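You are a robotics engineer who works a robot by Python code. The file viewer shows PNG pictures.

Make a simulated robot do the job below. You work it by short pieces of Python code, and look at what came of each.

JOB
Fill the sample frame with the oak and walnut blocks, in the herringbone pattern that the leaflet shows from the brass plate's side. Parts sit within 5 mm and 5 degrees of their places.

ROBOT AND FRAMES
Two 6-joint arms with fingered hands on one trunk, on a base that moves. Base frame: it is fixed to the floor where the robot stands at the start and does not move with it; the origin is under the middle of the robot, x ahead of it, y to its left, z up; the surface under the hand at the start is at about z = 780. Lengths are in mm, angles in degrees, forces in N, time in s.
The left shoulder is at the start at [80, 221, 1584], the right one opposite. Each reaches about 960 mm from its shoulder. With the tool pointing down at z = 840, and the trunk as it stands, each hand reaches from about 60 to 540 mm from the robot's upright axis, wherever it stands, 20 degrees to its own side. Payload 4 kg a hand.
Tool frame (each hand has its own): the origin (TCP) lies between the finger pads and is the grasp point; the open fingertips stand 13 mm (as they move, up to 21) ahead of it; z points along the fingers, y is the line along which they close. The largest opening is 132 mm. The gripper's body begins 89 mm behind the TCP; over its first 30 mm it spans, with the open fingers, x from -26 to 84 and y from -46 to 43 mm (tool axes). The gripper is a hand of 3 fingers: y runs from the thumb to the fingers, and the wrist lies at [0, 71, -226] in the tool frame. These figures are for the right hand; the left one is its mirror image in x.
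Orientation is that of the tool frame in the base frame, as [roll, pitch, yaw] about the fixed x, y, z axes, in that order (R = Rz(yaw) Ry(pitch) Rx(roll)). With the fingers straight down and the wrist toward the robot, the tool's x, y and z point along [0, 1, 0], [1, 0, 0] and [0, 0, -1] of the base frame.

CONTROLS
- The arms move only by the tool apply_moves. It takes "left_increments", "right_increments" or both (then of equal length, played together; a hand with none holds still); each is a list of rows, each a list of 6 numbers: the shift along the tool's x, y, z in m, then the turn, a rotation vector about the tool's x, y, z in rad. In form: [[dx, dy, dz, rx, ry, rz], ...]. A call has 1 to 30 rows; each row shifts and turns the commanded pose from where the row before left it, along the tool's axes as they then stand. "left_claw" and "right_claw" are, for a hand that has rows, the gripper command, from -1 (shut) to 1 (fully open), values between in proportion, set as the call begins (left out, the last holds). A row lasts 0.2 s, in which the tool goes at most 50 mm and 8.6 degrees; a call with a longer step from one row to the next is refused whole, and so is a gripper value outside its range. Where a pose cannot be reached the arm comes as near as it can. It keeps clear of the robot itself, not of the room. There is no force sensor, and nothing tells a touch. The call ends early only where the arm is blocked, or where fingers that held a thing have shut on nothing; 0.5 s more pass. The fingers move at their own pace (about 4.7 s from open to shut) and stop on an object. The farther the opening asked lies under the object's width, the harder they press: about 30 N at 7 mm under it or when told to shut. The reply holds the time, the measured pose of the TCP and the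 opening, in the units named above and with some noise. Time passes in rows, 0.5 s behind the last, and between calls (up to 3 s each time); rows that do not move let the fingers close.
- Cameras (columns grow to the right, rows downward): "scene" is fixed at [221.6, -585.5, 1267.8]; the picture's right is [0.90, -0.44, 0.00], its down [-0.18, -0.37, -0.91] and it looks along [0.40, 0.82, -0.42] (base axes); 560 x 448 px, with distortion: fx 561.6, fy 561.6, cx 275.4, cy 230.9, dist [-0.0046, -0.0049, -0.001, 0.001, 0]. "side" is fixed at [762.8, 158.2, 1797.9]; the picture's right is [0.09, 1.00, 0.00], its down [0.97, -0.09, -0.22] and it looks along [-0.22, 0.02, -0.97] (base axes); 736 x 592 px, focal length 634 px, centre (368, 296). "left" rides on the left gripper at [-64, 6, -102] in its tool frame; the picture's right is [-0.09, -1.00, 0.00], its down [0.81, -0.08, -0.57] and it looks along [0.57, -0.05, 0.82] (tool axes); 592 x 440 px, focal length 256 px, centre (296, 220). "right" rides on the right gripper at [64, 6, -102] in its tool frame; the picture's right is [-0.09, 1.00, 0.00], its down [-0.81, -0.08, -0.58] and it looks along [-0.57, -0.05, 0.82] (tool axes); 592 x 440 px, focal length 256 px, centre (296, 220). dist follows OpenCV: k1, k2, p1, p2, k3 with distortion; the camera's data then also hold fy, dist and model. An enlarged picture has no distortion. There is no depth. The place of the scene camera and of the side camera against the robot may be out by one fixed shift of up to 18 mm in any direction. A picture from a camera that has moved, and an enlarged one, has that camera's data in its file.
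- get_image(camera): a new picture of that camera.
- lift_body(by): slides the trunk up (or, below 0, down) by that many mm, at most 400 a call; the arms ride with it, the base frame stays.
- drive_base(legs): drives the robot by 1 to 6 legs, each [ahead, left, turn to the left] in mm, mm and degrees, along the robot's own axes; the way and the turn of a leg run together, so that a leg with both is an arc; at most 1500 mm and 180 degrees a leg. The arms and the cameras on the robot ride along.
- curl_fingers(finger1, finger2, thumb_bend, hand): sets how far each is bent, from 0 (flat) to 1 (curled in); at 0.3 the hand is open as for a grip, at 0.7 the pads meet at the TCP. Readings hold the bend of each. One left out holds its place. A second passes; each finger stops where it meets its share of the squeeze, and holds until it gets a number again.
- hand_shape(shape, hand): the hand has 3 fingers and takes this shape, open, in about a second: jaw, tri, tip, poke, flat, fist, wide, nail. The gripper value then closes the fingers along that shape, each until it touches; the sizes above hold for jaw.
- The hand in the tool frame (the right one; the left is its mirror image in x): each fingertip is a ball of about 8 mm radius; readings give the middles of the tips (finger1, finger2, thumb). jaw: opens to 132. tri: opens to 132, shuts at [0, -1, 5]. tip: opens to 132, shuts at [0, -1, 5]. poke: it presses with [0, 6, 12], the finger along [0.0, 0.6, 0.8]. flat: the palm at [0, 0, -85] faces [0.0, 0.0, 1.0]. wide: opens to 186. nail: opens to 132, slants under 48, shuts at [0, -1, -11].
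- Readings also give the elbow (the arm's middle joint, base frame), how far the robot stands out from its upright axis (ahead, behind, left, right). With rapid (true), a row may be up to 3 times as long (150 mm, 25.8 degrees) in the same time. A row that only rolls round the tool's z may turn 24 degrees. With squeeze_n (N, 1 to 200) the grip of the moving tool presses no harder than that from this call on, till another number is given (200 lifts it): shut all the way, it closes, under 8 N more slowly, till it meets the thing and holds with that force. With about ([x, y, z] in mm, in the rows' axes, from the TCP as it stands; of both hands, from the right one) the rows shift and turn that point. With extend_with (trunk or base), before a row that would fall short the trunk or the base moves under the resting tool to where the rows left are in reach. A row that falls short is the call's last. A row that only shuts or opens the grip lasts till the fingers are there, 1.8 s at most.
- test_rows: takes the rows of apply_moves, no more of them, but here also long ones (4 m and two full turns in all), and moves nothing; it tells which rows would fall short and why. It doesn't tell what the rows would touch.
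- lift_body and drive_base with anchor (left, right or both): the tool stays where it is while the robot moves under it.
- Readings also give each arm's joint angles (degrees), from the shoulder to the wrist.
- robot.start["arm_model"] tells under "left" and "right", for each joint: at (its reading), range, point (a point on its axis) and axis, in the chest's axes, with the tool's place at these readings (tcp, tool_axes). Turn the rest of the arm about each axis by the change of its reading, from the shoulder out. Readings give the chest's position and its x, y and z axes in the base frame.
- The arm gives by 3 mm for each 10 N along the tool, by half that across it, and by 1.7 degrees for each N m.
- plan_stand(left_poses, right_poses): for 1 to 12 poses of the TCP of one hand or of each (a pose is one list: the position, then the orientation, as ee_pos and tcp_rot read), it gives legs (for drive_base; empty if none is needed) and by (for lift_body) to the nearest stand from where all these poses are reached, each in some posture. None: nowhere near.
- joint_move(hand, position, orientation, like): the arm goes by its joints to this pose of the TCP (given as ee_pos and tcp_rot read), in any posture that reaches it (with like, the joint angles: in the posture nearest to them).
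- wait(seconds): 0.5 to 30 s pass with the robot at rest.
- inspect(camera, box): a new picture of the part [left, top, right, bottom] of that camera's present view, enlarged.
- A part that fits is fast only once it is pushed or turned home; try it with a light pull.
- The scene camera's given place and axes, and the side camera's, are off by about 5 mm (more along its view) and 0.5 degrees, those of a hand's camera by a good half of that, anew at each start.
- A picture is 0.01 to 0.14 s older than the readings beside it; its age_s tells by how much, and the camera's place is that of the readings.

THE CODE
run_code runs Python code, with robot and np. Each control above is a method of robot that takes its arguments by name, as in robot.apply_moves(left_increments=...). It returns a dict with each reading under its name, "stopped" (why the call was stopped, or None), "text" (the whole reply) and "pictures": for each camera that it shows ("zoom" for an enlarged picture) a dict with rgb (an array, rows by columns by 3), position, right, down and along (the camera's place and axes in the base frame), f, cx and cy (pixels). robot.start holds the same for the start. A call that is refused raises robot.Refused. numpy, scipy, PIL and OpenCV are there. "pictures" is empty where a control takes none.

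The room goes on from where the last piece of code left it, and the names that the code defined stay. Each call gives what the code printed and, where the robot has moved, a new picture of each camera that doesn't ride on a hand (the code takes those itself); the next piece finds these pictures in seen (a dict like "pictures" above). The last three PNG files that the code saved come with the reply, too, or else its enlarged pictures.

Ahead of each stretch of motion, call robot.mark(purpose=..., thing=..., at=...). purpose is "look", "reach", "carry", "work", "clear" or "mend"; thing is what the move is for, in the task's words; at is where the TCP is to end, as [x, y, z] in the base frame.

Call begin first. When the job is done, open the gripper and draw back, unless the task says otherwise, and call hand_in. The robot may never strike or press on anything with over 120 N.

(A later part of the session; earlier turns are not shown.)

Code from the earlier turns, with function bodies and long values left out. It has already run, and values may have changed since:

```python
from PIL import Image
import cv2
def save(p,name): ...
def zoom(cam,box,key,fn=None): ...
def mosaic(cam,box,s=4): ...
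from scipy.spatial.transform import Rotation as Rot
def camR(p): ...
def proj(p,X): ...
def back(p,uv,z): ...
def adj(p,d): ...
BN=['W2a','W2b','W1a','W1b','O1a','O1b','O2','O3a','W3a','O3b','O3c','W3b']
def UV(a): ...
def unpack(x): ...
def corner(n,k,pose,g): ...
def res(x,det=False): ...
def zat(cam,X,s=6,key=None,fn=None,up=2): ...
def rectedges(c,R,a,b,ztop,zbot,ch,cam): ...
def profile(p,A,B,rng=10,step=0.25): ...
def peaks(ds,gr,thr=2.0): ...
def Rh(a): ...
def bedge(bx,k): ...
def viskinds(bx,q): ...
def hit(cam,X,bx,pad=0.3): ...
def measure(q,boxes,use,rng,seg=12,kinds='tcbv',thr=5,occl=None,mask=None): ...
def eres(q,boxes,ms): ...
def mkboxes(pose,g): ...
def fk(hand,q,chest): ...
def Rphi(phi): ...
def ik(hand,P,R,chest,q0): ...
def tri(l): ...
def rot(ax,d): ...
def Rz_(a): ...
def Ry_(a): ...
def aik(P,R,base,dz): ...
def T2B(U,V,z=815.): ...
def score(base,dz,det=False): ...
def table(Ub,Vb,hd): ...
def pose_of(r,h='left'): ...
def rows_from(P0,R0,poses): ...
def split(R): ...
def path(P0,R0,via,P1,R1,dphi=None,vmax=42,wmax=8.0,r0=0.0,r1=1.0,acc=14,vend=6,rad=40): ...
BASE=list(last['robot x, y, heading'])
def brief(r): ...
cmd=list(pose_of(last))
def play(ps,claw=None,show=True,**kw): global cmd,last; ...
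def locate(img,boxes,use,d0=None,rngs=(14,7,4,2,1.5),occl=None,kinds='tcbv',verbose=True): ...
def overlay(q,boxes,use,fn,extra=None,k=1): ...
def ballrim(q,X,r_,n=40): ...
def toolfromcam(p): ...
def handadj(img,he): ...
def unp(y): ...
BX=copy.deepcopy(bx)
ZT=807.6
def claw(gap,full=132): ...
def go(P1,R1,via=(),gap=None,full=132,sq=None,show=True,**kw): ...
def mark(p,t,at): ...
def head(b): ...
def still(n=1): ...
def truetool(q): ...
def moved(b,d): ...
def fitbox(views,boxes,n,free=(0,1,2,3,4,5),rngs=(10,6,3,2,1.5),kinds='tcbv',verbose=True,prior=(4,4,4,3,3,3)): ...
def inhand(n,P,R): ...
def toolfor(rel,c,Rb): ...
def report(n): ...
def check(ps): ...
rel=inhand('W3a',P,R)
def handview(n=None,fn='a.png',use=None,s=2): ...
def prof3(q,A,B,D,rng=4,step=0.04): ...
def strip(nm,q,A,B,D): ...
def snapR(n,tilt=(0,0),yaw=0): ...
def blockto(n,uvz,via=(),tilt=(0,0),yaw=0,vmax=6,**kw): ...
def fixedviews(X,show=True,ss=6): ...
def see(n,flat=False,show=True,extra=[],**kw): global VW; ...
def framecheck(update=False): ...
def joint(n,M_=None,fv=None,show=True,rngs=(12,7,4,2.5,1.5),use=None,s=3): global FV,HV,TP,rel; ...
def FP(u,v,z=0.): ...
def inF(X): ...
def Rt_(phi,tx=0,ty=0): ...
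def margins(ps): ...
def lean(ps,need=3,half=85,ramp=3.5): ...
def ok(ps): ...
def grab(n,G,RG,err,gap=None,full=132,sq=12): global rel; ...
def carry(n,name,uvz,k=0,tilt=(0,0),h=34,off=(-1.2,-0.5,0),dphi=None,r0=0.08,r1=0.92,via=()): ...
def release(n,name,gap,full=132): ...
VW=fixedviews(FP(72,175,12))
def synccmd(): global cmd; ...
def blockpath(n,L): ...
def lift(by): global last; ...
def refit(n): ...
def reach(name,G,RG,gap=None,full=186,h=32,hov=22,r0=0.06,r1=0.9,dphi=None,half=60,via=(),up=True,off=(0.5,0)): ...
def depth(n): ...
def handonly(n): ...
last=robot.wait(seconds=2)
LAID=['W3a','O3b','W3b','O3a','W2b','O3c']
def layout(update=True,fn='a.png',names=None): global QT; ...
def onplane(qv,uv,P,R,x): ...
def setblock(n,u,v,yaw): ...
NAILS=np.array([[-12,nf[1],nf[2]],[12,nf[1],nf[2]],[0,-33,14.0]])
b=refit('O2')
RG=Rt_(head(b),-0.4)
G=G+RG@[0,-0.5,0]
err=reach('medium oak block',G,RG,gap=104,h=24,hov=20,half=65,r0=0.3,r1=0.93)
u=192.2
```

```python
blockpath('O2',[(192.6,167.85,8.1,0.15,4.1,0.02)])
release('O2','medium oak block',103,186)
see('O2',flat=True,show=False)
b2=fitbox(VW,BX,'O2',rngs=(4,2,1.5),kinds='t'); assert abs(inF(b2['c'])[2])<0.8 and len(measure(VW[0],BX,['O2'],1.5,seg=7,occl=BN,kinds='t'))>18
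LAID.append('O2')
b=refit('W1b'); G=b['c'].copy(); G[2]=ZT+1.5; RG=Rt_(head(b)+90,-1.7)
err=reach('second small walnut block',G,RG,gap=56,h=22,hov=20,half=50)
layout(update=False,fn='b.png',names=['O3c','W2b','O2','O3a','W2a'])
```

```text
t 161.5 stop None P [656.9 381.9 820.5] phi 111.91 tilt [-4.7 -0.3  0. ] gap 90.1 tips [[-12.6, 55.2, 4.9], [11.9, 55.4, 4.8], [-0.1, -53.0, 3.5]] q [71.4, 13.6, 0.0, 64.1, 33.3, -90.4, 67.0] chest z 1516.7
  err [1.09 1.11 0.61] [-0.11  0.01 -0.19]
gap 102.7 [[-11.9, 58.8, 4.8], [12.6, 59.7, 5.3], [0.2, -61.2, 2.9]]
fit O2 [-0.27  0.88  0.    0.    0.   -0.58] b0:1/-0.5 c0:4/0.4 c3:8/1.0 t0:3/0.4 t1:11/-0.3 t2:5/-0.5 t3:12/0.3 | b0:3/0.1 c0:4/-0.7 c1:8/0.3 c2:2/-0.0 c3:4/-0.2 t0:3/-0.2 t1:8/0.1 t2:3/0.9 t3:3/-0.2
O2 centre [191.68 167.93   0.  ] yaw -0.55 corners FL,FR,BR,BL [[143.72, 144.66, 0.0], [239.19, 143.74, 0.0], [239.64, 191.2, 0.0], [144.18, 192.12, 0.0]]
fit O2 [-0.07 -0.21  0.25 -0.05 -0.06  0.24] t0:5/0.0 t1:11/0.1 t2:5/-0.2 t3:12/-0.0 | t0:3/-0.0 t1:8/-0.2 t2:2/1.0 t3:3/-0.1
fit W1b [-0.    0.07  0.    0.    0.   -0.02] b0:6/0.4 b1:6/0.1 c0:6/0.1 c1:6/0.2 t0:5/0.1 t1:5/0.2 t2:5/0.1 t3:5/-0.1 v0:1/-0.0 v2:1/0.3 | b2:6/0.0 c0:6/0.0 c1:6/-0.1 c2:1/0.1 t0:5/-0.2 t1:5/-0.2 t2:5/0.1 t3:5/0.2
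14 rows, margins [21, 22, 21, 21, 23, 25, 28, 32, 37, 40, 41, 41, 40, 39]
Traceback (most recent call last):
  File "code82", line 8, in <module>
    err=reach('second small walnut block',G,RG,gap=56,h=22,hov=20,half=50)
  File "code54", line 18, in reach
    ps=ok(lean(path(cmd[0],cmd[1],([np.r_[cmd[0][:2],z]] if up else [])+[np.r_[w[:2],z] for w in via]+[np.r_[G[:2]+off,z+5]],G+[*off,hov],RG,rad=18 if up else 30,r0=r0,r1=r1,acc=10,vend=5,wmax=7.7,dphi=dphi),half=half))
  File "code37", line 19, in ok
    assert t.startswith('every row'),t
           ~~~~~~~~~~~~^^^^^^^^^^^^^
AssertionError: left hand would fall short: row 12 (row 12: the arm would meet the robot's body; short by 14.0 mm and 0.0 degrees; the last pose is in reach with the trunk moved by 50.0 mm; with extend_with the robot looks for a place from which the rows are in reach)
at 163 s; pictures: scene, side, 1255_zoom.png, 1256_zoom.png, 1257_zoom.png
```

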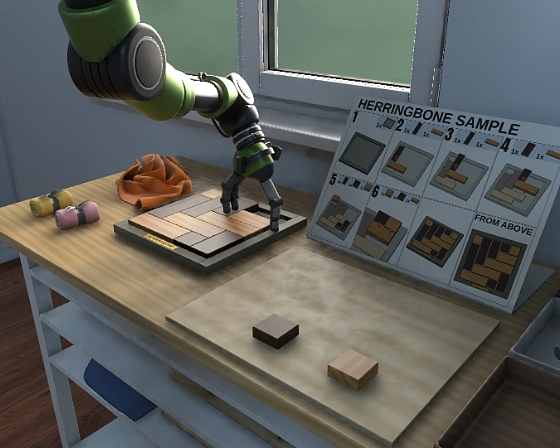

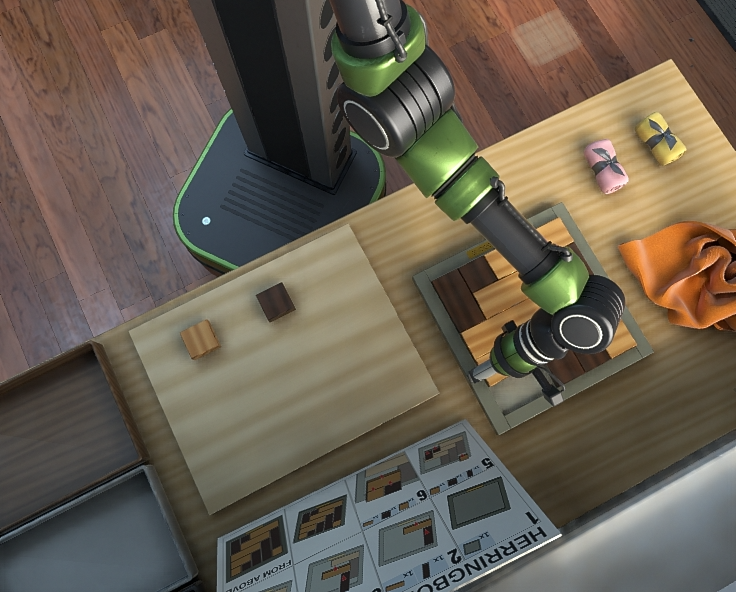

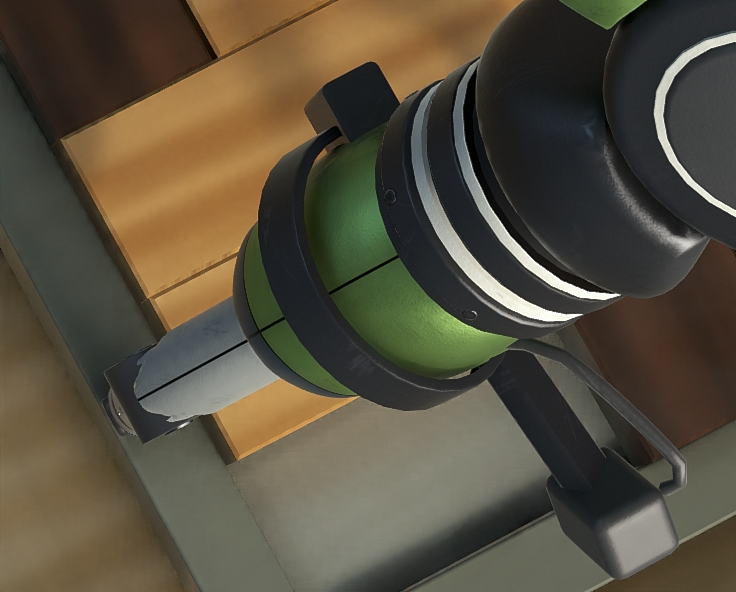

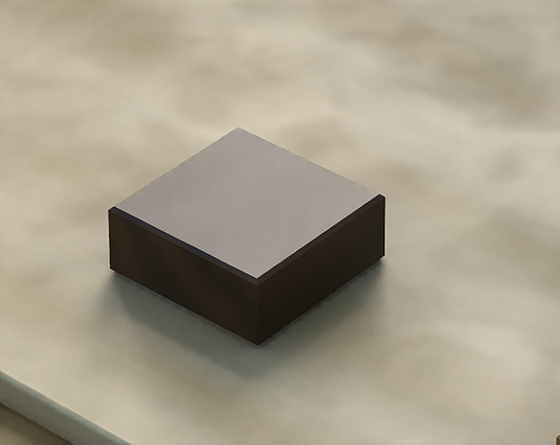

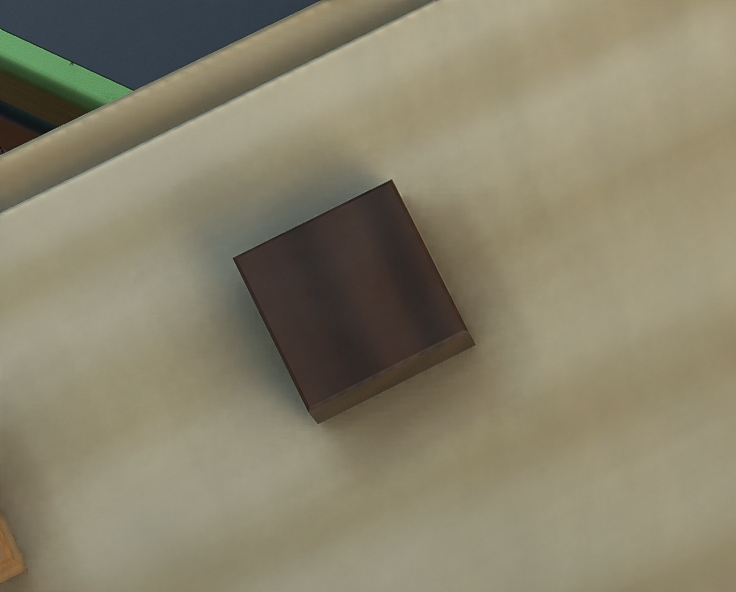

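```python
print(G,split(RG),last['chest position'],BASE)
```

```text
[530.15  24.14 809.1 ] (np.float64(112.26712628253654), array([-0.03, -0.  ,  0.  ])) [118.2, -18.3, 1516.6] [115.6, -19.9, -30.2]
at 163 s; pictures: none, as the robot has not moved
```

```python
n='W1b'; name='small walnut block'
mark('clear','medium oak block',cmd[0]+[0,0,50]); lift(50)
err=reach(name,G,RG,gap=56,h=22,hov=20,half=50,up=False,r0=0); print(err)
```

```text
14 rows, margins [20, 22, 24, 26, 28, 30, 32, 34, 35, 35, 36, 36, 34, 34]
t 167.9 stop None P [532.3  23.  830.8] phi 112.30 tilt [-1.7 -0.   0. ] gap 55.9 tips [[-12.1, 35.8, 5.5], [11.5, 35.9, 5.5], [-0.8, -37.5, 3.8]] q [17.3, -20.3, 0.0, 91.9, 38.8, -54.1, 106.7] chest z 1567.1
  err [ 1.65 -1.14  1.7 ] [0.   0.   0.03]
locate 44 med 0.08 [-1.17  2.33 -1.38  0.22  0.15 -0.43]
true-cmd [1.99 0.24 0.56] [-0.01  0.05  0.12]
[1.99 0.24 0.56]
at 168 s; pictures: scene, side, a.png
```

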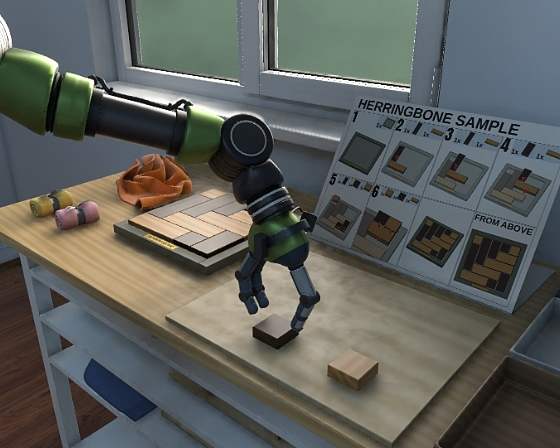

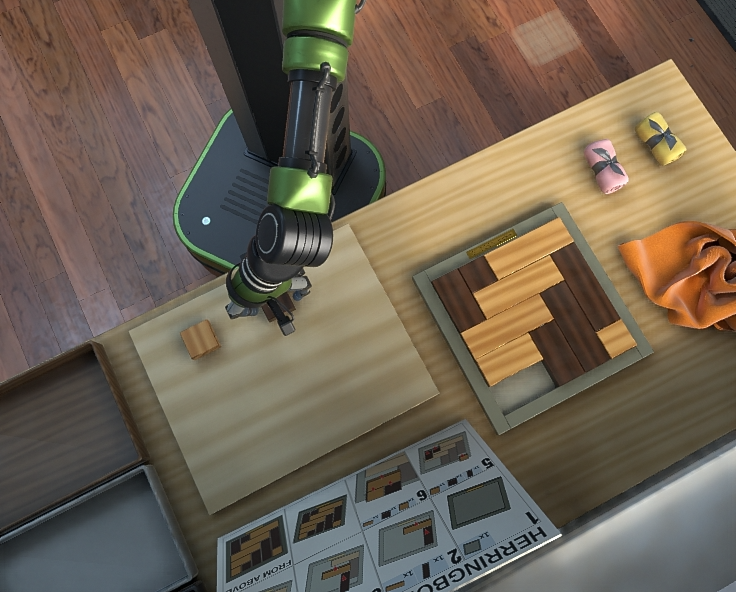

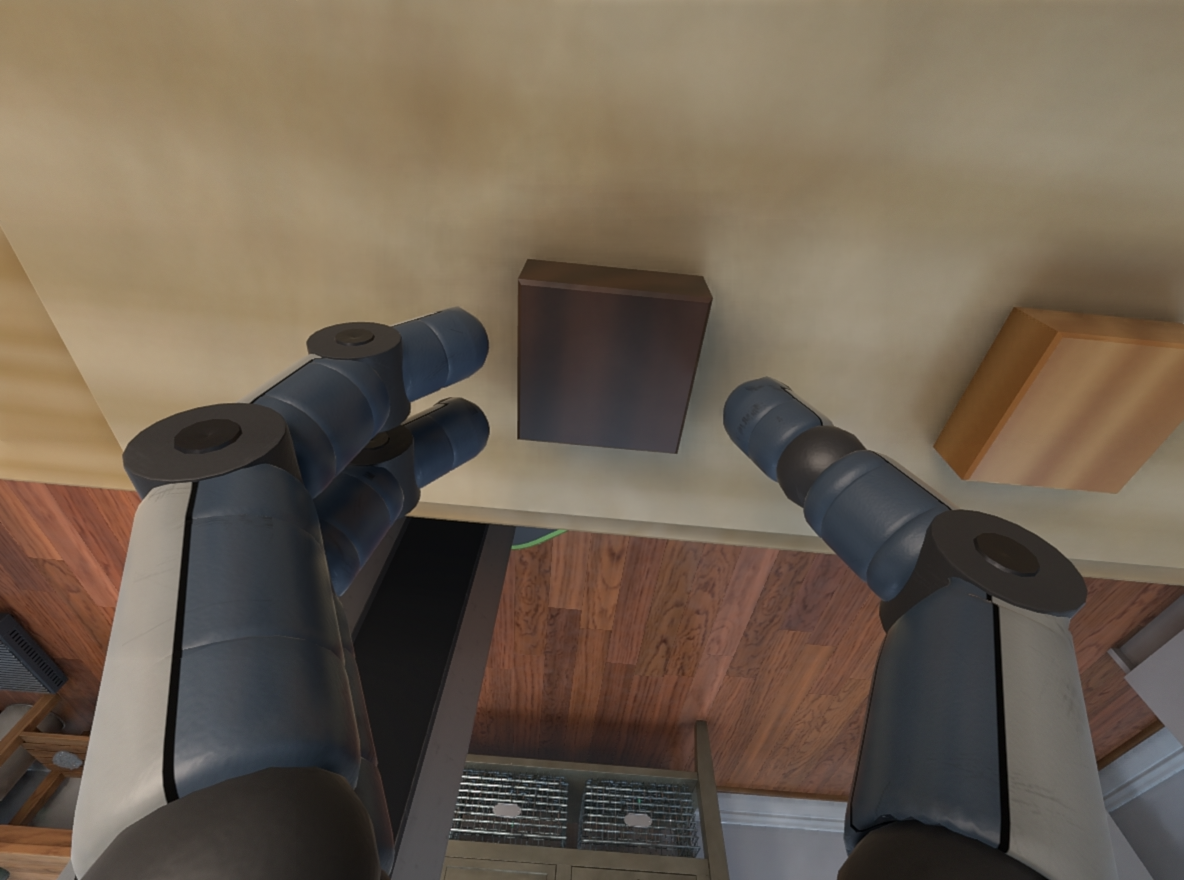

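```python
q=grab(n,G,RG,err,full=186,sq=9); depth(n); print(rel[0], rel[0][2]-18.12, last['left_finger_gap'])
```

```text
t 170.6 stop None P [530.4  23.1 809.4] phi 112.30 tilt [-1.6 -0.   0. ] gap 43.8 tips [[-12.5, 29.6, 4.5], [11.0, 30.7, 4.8], [0.0, -31.2, 4.0]] q [17.3, -19.2, 0.0, 87.4, 40.5, -51.4, 104.0] chest z 1567.0
  err [ 2.24 -0.8   0.86] [-0.09 -0.04  0.03]
cam dev [-0.5  -1.36 -0.89  0.03 -0.01 -0.  ] slip [-0.62  0.02  0.34 -0.57 -0.2  -0.11] env 20 0.23
   b2:6/0.1 c0:6/0.0 c1:6/0.1 c2:6/-0.2 c3:4/0.1 t1:5/-0.1 t2:5/0.1 t3:5/-0.1 v2:1/-0.1 v3:1/-0.1 | b0:6/0.4 b1:5/-0.3 c0:6/-0.1 c1:2/0.2 t0:5/-0.1 t1:3/0.2 t2:4/0.0 t3:5/0.0 v0:1/0.0 v1:1/0.1 | b2:4/-0.1 c0:4/-0.2 c1:2/0.3 c2:5/0.1 c3:3/0.1 t0:4/-0.3 t1:2/-0.0 t2:4/0.1 t3:3/0.1
   true-cmd (uvz) [-0.15  2.39  0.74] [-0.18  0.05  0.14]
W1b centre [478.71 -84.27  -2.29] yaw 0.41 corners FL,FR,BR,BL [[455.15, -108.17, -2.43], [502.61, -107.83, -1.98], [502.27, -60.37, -2.15], [454.81, -60.71, -2.6]]
   tips (uvz) [[449.1, -71.4, 13.4], [448.2, -94.9, 13.2], [510.0, -83.4, 12.0]]
tip depth [2.12 2.39 4.07]
[ 0.57 -0.32 19.29] 1.1739267283564345 43.8
at 171 s; pictures: scene, side, a.png
```

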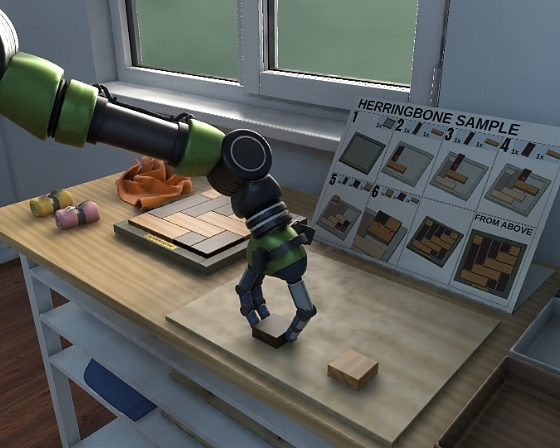

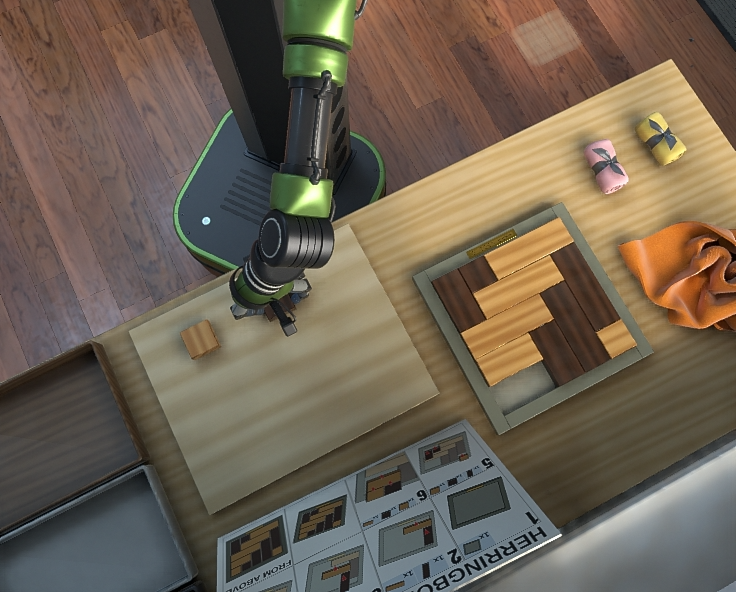

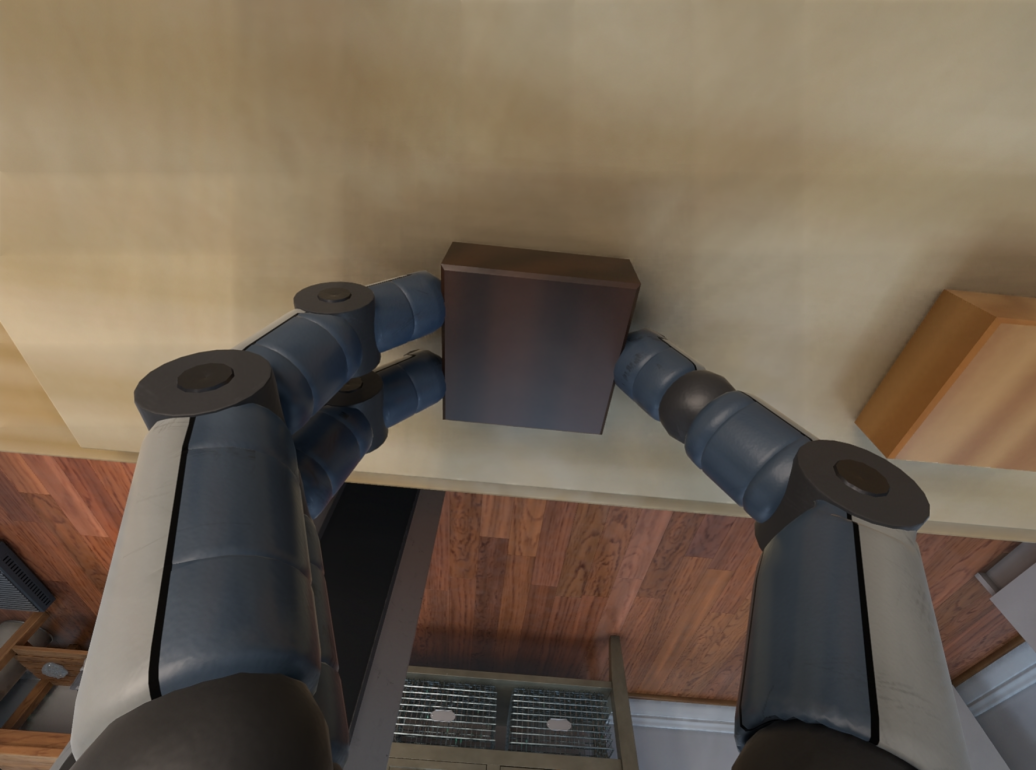

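```python
F=BX['Fi']['R']
Rb=F@Rot.from_rotvec(np.radians([0,5,0])).as_matrix()
Pt,Rt=toolfor(rel,FP(171,216.4,23),Rb); Pt=Pt-F@np.array([-1.2,1.4,-0.2])
print(Pt,split(Rt))
for L in (40,50,60,70):
    dz=last['chest position'][2]-1584
    P2,R2=toolfor(rel,FP(169,216.5,9),F@Rot.from_rotvec(np.radians([0,8,0])).as_matrix())
    print(L,aik(Pt+[0,0,L],Rt,BASE,dz)[1],aik(P2,R2,BASE,dz-L))
print(NAILS)
```

```text
[694.38 419.16 834.65] (np.float64(112.00114541094685), array([-0.13, -0.  , -0.  ]))
40 13.105172438876302 (array([ 69.55,  24.31,   0.  ,  46.61,  28.77, -81.74,  65.68]), np.float64(11.257345850407138))
50 14.673629049204404 (array([ 69.55,  23.27,   0.  ,  50.1 ,  28.62, -83.88,  66.86]), np.float64(13.000813889972129))
60 16.1183114031767 (array([ 69.55,  22.39,   0.  ,  53.27,  28.53, -85.89,  67.96]), np.float64(14.584261607762738))
70 17.46147532200301 (array([ 69.55,  21.65,   0.  ,  56.18,  28.47, -87.8 ,  69.  ]), np.float64(16.041566887472683))
[[-12.    31.96  13.38]
 [ 12.    31.96  13.38]
 [  0.   -33.    14.  ]]
at 171 s; pictures: none, as the robot has not moved
```

```python
L=50
mid=(cmd[0]+Pt)/2; mid[2]=Pt[2]+L-8
ps=ok(path(cmd[0],cmd[1],[cmd[0]+[0,0,36],mid],Pt+[0,0,L],Rt,rad=18,acc=9,vend=4,r0=.07,r1=.95))
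mark('carry',name,Pt-[0,0,15]); play(ps); lift(-L); q=joint(n); print(inF(TP[0]+NAILS@TP[1].T), last['left_finger_gap'])
```

```text
16 rows, margins [32, 34, 36, 36, 36, 35, 34, 31, 28, 26, 25, 23, 19, 17, 15, 15]
t 174.6 stop None P [696.  419.4 883.7] phi 112.09 tilt [-7.1  0.1  0. ] gap 44.0 tips [[-12.5, 29.6, 4.5], [11.0, 30.7, 4.8], [0.0, -31.2, 4.0]] q [70.6, 22.8, 0.0, 53.6, 31.2, -88.2, 67.2] chest z 1567.7
  err [ 1.62  0.24 -0.95] [-0.24  0.05  0.1 ]
cam dev [ 0.61 -1.24 -0.41 -0.01 -0.15 -0.07] slip [ 0.06 -0.    0.    0.25  0.13  0.06] env 318 0.37
   b2:6/0.2 c0:6/0.6 c1:4/0.3 c2:6/-0.1 c3:4/0.1 t1:4/0.1 t2:5/0.2 t3:5/0.0 v2:1/-0.3 v3:1/-1.6 | b0:5/-0.1 b1:6/0.6 c0:6/0.1 c1:4/-0.1 t0:5/0.1 t1:3/-0.1 t2:5/0.0 t3:5/0.1 v0:1/-0.1 v2:1/-0.4 | b1:3/-0.1 c1:1/-0.3 c3:1/-0.2 t0:1/-0.0 t1:1/-0.3 t3:3/0.5
   true-cmd (uvz) [-0.36  1.71  0.04] [ 0.02 -0.3   0.08]
W1b centre [171.96 216.77  23.23] yaw 0.14 corners FL,FR,BR,BL [[148.38, 192.98, 25.29], [195.66, 193.1, 21.17], [195.54, 240.56, 21.16], [148.26, 240.45, 25.28]]
   tips (uvz) [[144.0, 229.7, 41.6], [143.0, 206.2, 41.4], [204.5, 217.4, 34.6]]
[[140.58 229.17  33.05]
 [140.66 205.17  33.02]
 [205.02 217.4   24.49]] 44.0
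at 176 s; pictures: scene, side, b.png, c.png, a.png
```

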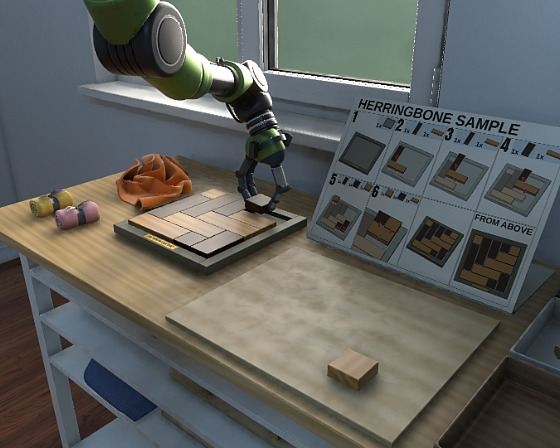

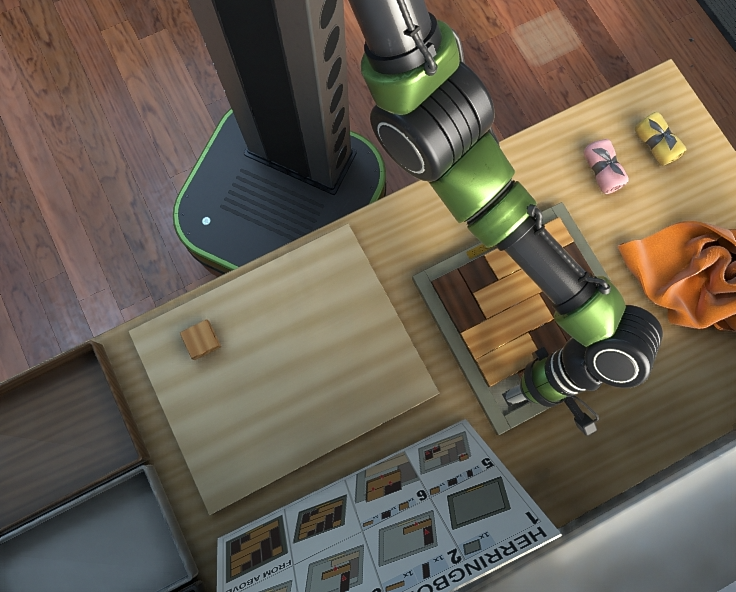

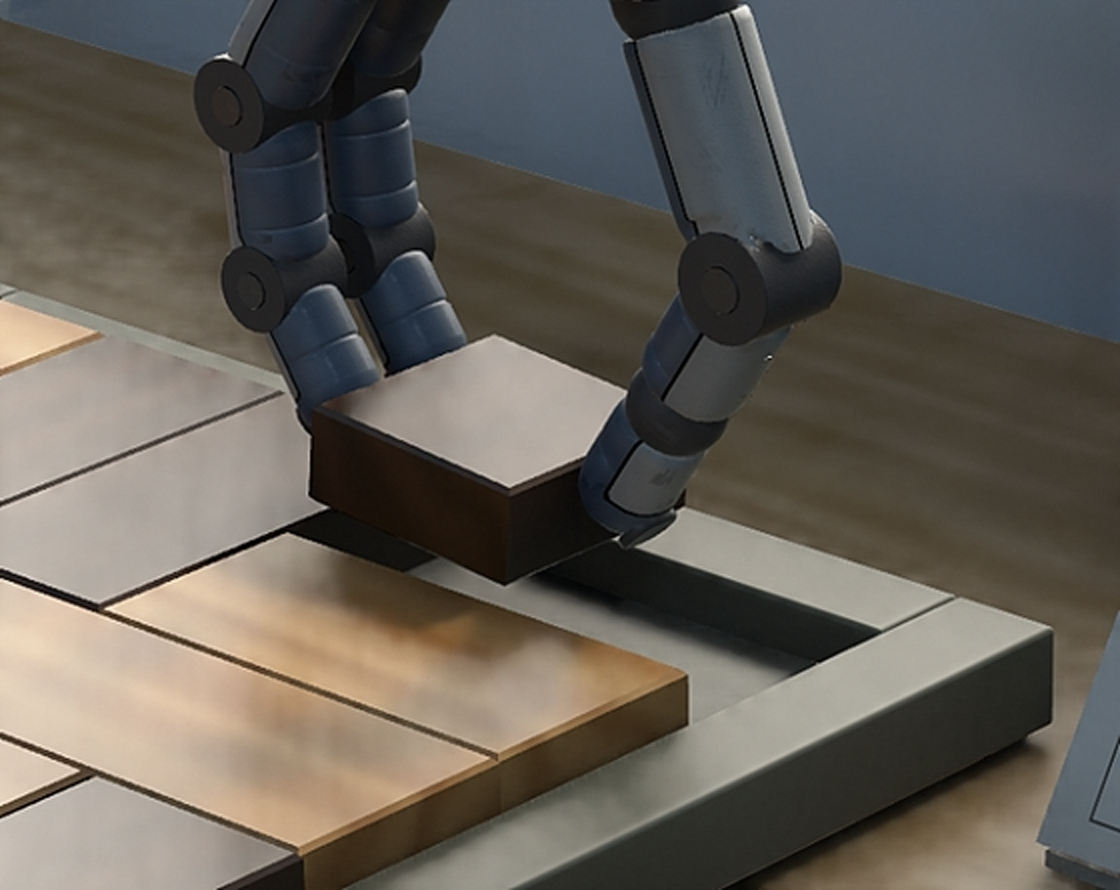

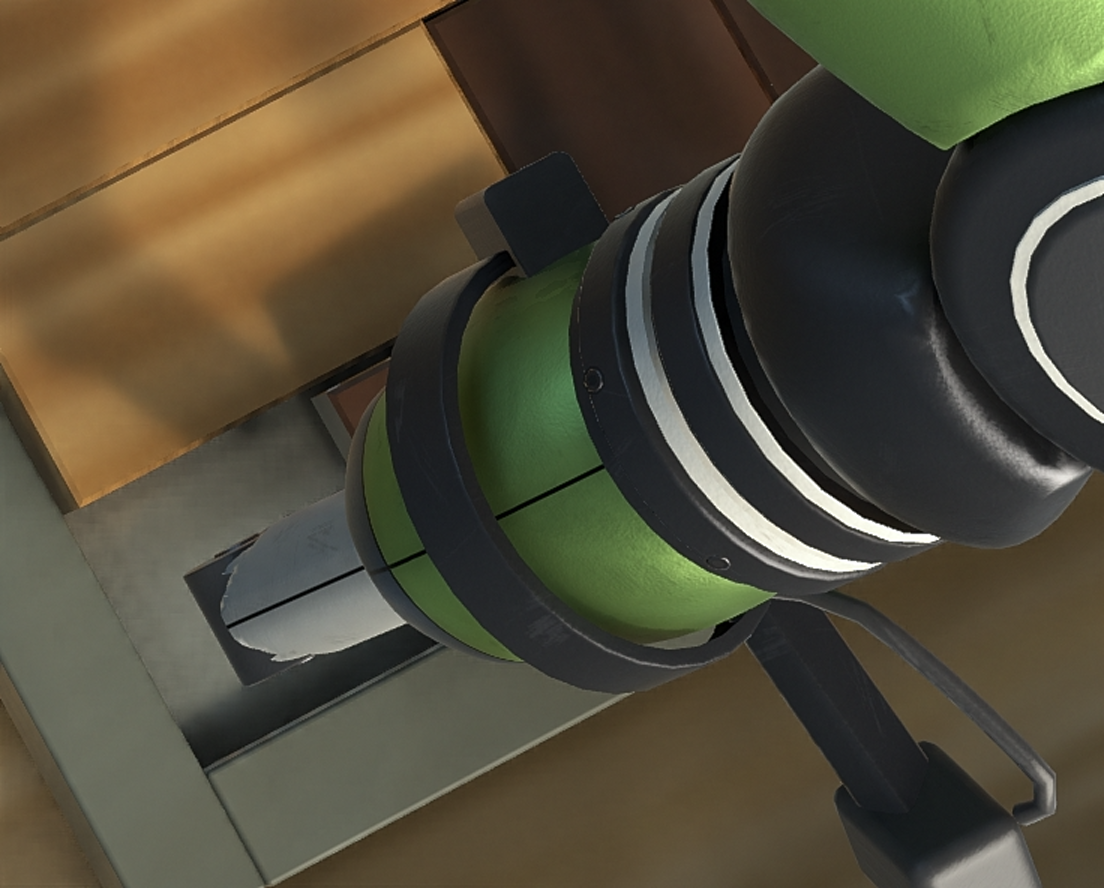

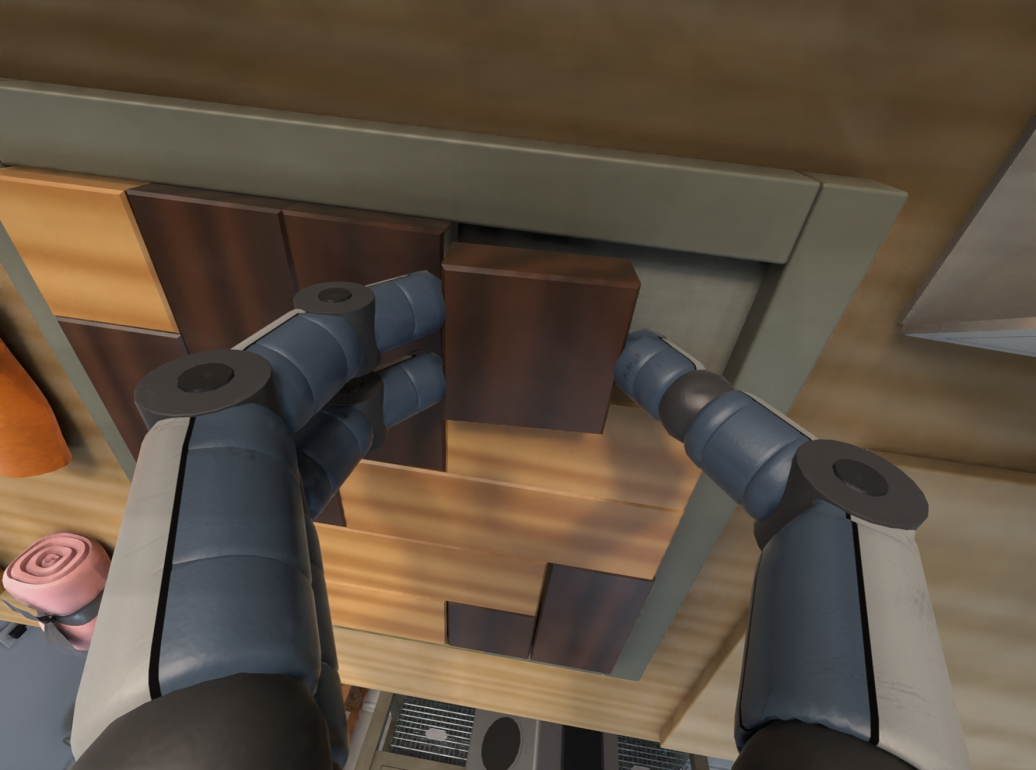

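```python
blockpath(n,[(170.8,216.4,20.5,0,5.5,0),(169.6,216.2,17,0,6,-0.1),(168.6,216.1,13.5,0,6.5,-0.1),(168.1,216.1,11,0,7,-0.1),(167.9,216.1,9.6,0,7,-0.1)])
q=joint(n,show=False); print(inF(TP[0]+NAILS@TP[1].T), last['left_finger_gap'])
```

```text
t 177.2 stop None P [694.2 421.7 820.3] phi 111.80 tilt [-9.1 -0.   0. ] gap 44.0 tips [[-12.5, 29.6, 4.5], [11.0, 30.7, 4.8], [0.0, -31.2, 4.0]] q [70.0, 23.2, 0.0, 50.8, 29.4, -85.2, 66.5] chest z 1516.6
  err [ 1.72 -0.35 -0.63] [-0.21 -0.05  0.04]
cam dev [ 0.15 -0.44  0.69 -0.03 -0.1   0.09] slip [ 0.07  0.03  0.17 -0.01 -0.03 -0.02] env 322 0.48
   b2:6/0.1 c0:6/0.7 c1:4/0.4 c2:6/-0.1 c3:3/0.7 t1:4/0.2 t2:5/0.2 t3:5/0.4 v2:1/-0.3 v3:1/0.2 | b1:3/0.3 c0:6/0.1 c1:3/0.1 t0:5/0.0 t1:3/0.1 t2:4/-0.0 t3:5/-0.1 | b1:2/-1.0 c3:2/-0.4 t3:1/0.1
   true-cmd (uvz) [ 0.17  2.28 -0.13] [-0.07 -0.17  0.11]
W1b centre [168.38 216.71   9.6 ] yaw -0.10 corners FL,FR,BR,BL [[144.79, 193.02, 12.57], [191.89, 192.93, 6.7], [191.97, 240.4, 6.64], [144.87, 240.48, 12.51]]
   tips (uvz) [[141.2, 229.7, 28.8], [140.0, 206.2, 28.7], [201.3, 217.1, 19.6]]
[[137.44 229.16  20.39]
 [137.43 205.16  20.41]
 [201.47 217.13   9.46]] 44.0
at 177 s; pictures: scene, side, a.png
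```

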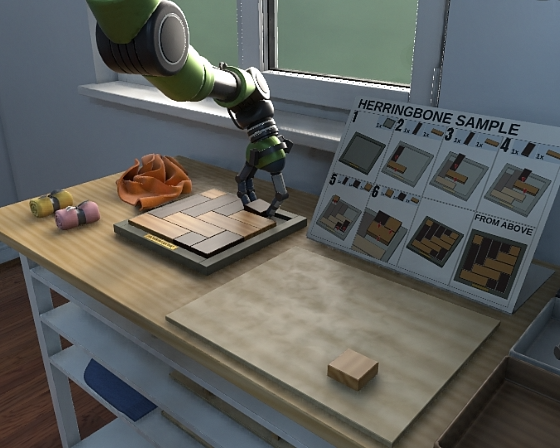

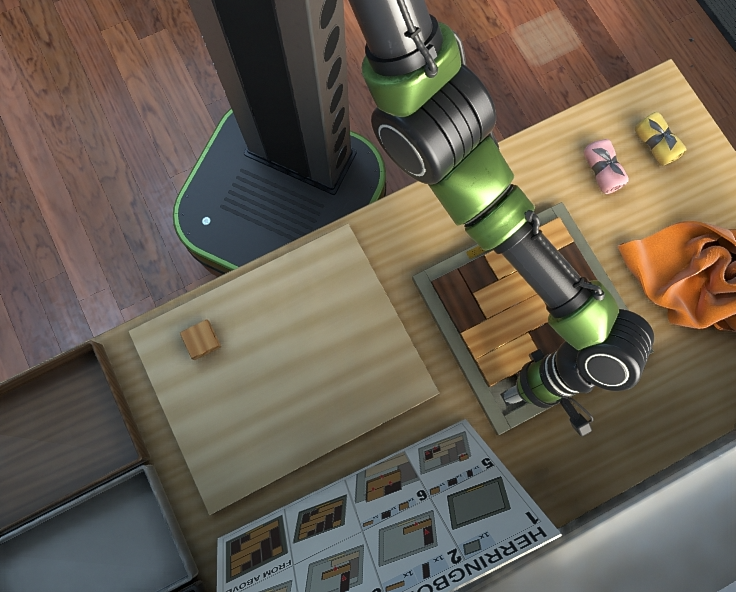

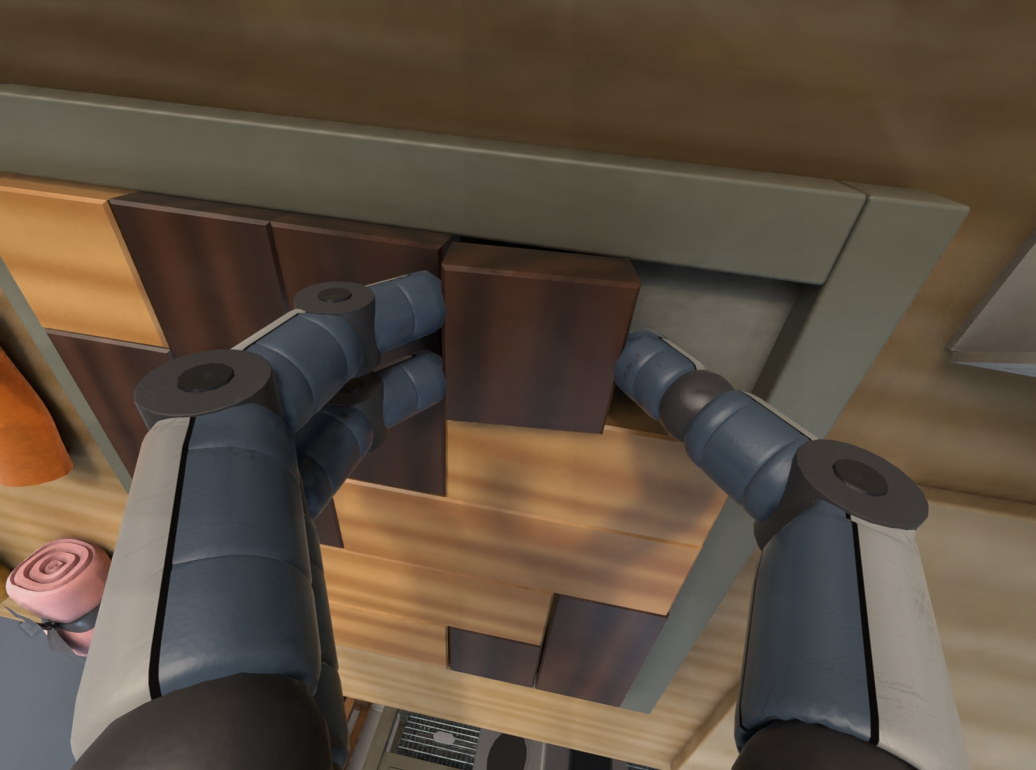

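```python
blockpath(n,[(167.6,216.65,8.8,0,7.1,-0.1),(167.1,216.6,8.3,0,7.1,-0.1)])
release(n,name,55,186); see(n,flat=True)
M_=mosaic('left',[0,0,592,440],3); Image.fromarray(cv2.resize(M_['rgb'],(1036,770),interpolation=cv2.INTER_AREA)).save('a.png')
```

```text
t 177.8 stop None P [694.1 423.4 820.7] phi 111.71 tilt [-9.1 -0.1 -0. ] gap 44.0 tips [[-12.5, 29.6, 4.5], [11.0, 30.7, 4.8], [0.0, -31.2, 4.0]] q [70.1, 23.4, 0.0, 50.4, 29.3, -85.0, 66.3] chest z 1516.7
  err [2.22 0.21 1.07] [-0.2  -0.08 -0.05]
gap 54.1 [[-11.6, 35.2, 4.8], [11.8, 34.5, 5.5], [0.0, -35.8, 3.9]]
fit W1b [ 0.44 -0.01  0.    0.    0.    0.26] b1:2/0.4 c0:6/-0.9 c1:4/-0.1 t0:5/0.0 t1:4/-0.0 t2:5/-0.1 t3:5/-0.1 | b1:3/-1.1 c2:1/-0.5 c3:1/-1.4 t3:1/0.3
W1b centre [167.27 217.01   0.  ] yaw 0.17 corners FL,FR,BR,BL [[143.61, 193.21, 0.0], [191.07, 193.34, 0.0], [190.94, 240.81, 0.0], [143.47, 240.67, 0.0]]
at 179 s; pictures: scene, side, b.png, c.png, a.png
```

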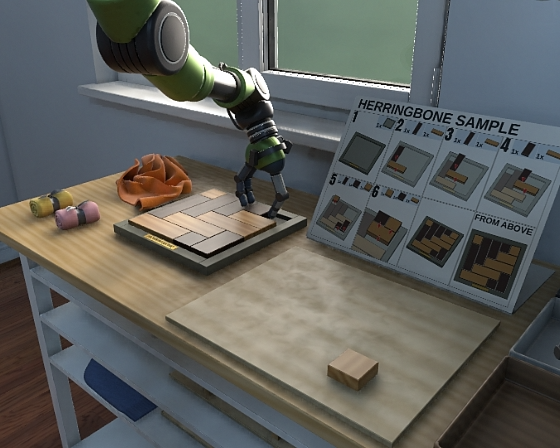

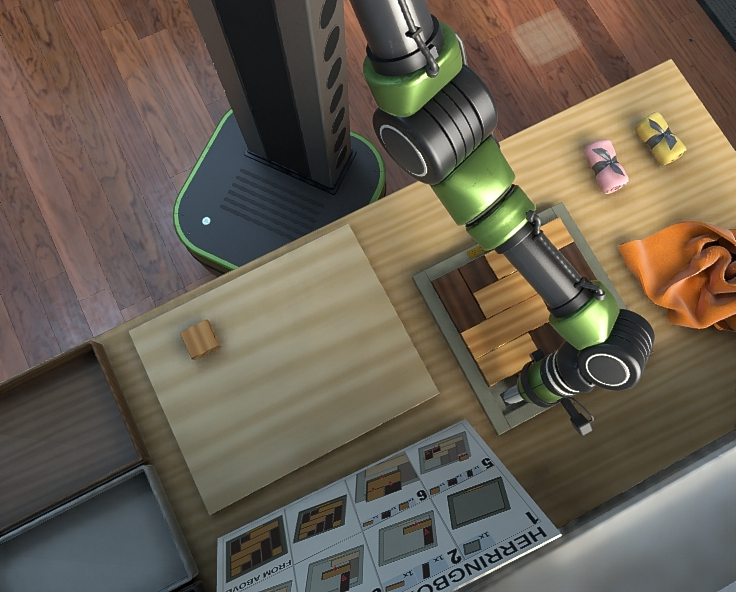

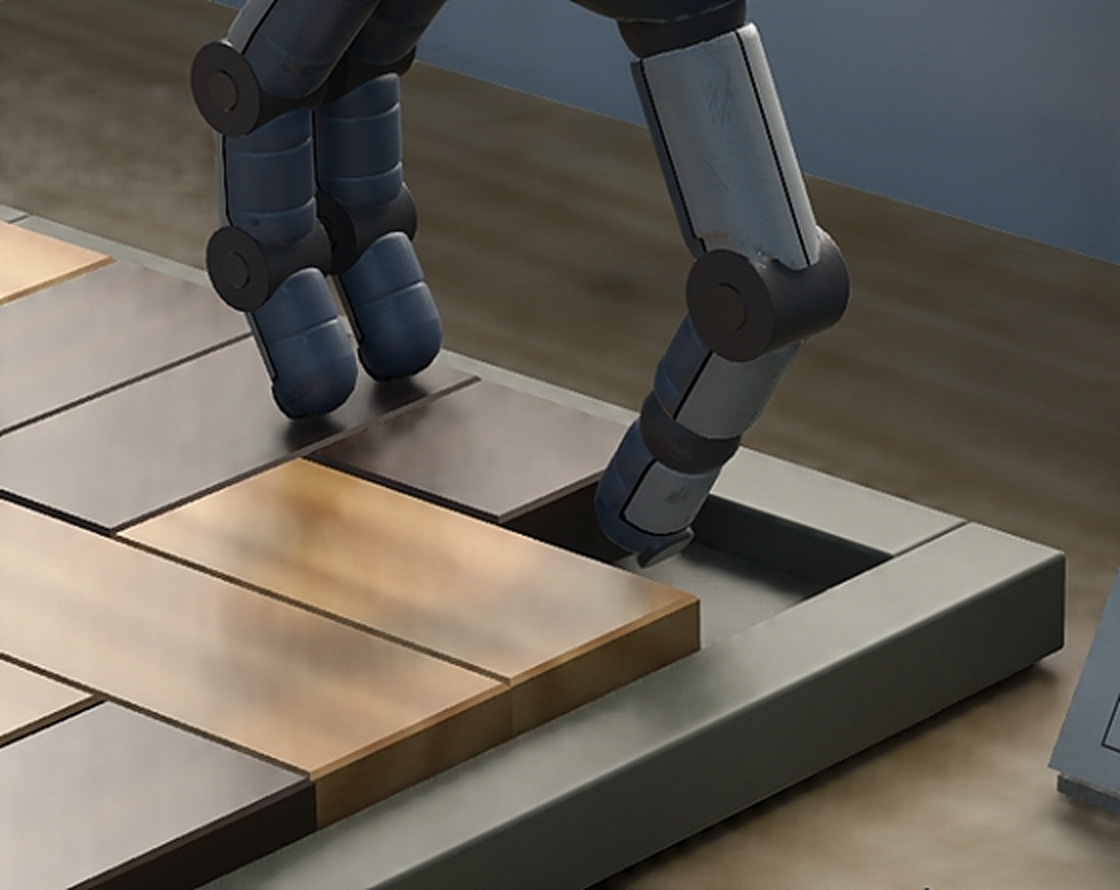

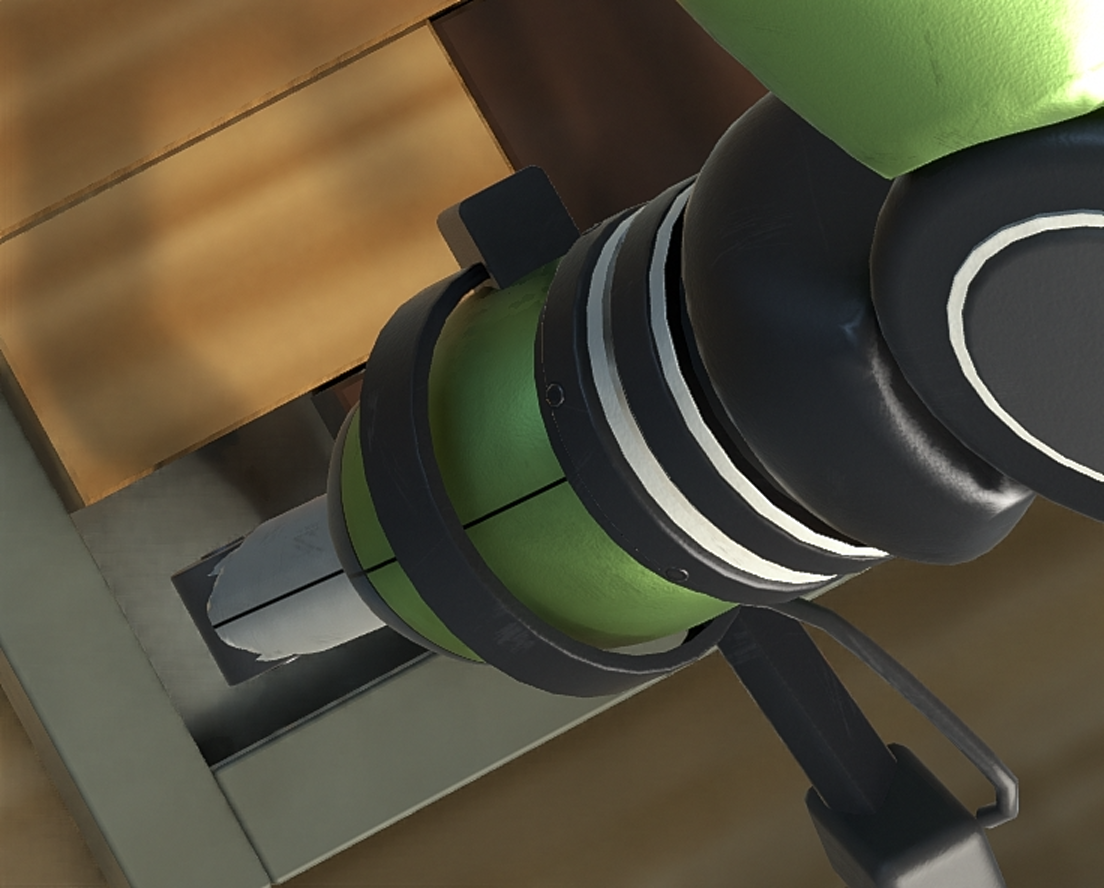

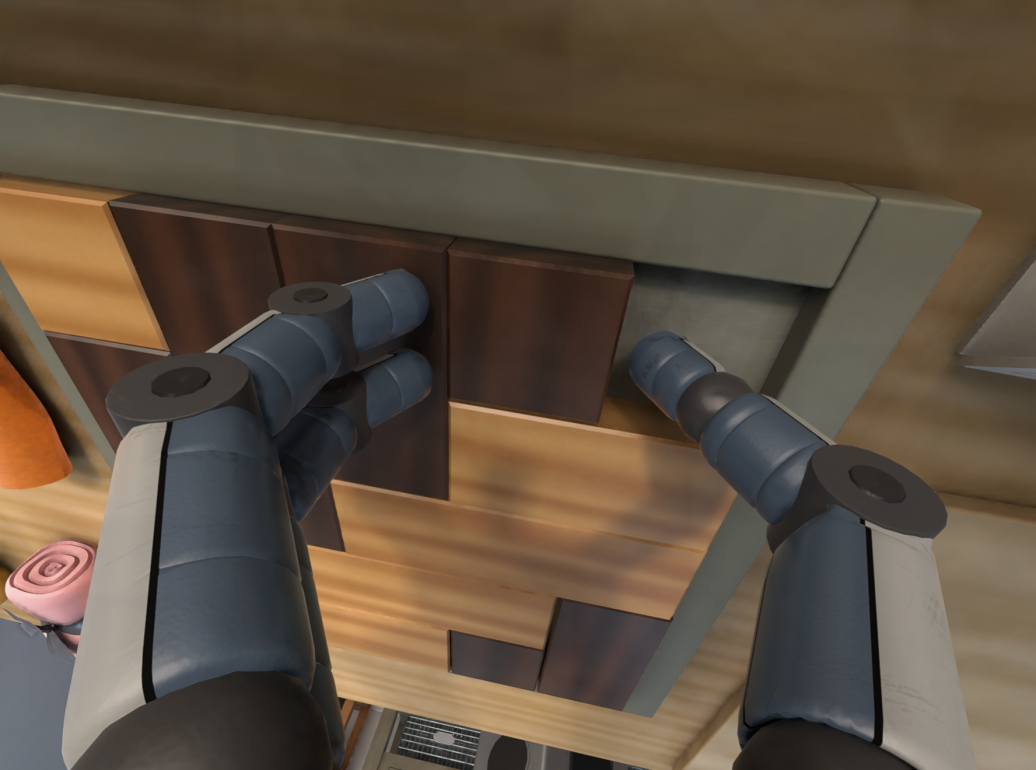

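```python
LAID.append('W1b')
n='O1b'; name='small oak block'
b=refit(n); report(n); print(head(b), b['c'])
G=b['c'].copy(); G[2]=ZT+1.5; RG=Rt_(head(b),-1.7); print(split(RG))
def rpath(G,RG,h=28,hov=20,r0=0.06,r1=0.9,half=50,via=(),off=(0.5,0)):
    z=max(cmd[0][2],G[2])+h
    return lean(path(cmd[0],cmd[1],[np.r_[cmd[0][:2],z]]+[np.r_[w[:2],z] for w in via]+[np.r_[G[:2]+off,z+5]],G+[*off,hov],RG,rad=18,r0=r0,r1=r1,acc=10,vend=5,wmax=7.7),half=half)
for r0,r1 in [(0.06,0.9),(0.2,0.92),(0.35,0.93)]:
    try:
        ok(rpath(G,RG,r0=r0,r1=r1)); print('ok',r0,r1)
    except AssertionError as e: print(r0,r1,e)
```

```text
fit O1b [-0.02 -0.01  0.    0.    0.    0.01] b0:6/0.4 b1:6/0.7 c0:6/0.0 c1:6/0.1 t0:5/0.1 t1:5/0.1 t2:5/0.1 v0:1/0.0 v1:1/-0.0 v2:1/0.1 | b2:6/0.3 b3:6/0.3 c0:6/-0.0 c1:6/0.0 c2:5/0.0 c3:6/0.1 t0:5/0.0 t1:5/-0.0 t2:5/0.1 t3:5/0.0
O1b centre [612.94 -83.17  -2.81] yaw 0.35 corners FL,FR,BR,BL [[589.35, -107.05, -2.81], [636.82, -106.76, -2.81], [636.52, -59.29, -2.81], [589.06, -59.58, -2.81]]
22.24002735819411 [580.7  -99.2  789.47]
(np.float64(22.240027358194112), array([-0.03, -0.  ,  0.  ]))
19 rows, margins [14, 16, 20, 21, 18, 15, 13, 11, 9, 7, 6, 5, 4, 4, 4, 5, 7, 10, 11]
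ok 0.06 0.9
20 rows, margins [14, 16, 20, 23, 24, 22, 19, 17, 15, 13, 11, 9, 8, 7, 5, 5, 5, 7, 10, 11]
ok 0.2 0.92
22 rows, margins [14, 16, 20, 23, 24, 26, 27, 26, 24, 22, 19, 17, 15, 13, 11, 9, 7, 6, 5, 8, 10, 11]
ok 0.35 0.93
at 179 s; pictures: scene, side, 1357_zoom.png, 1358_zoom.png
```

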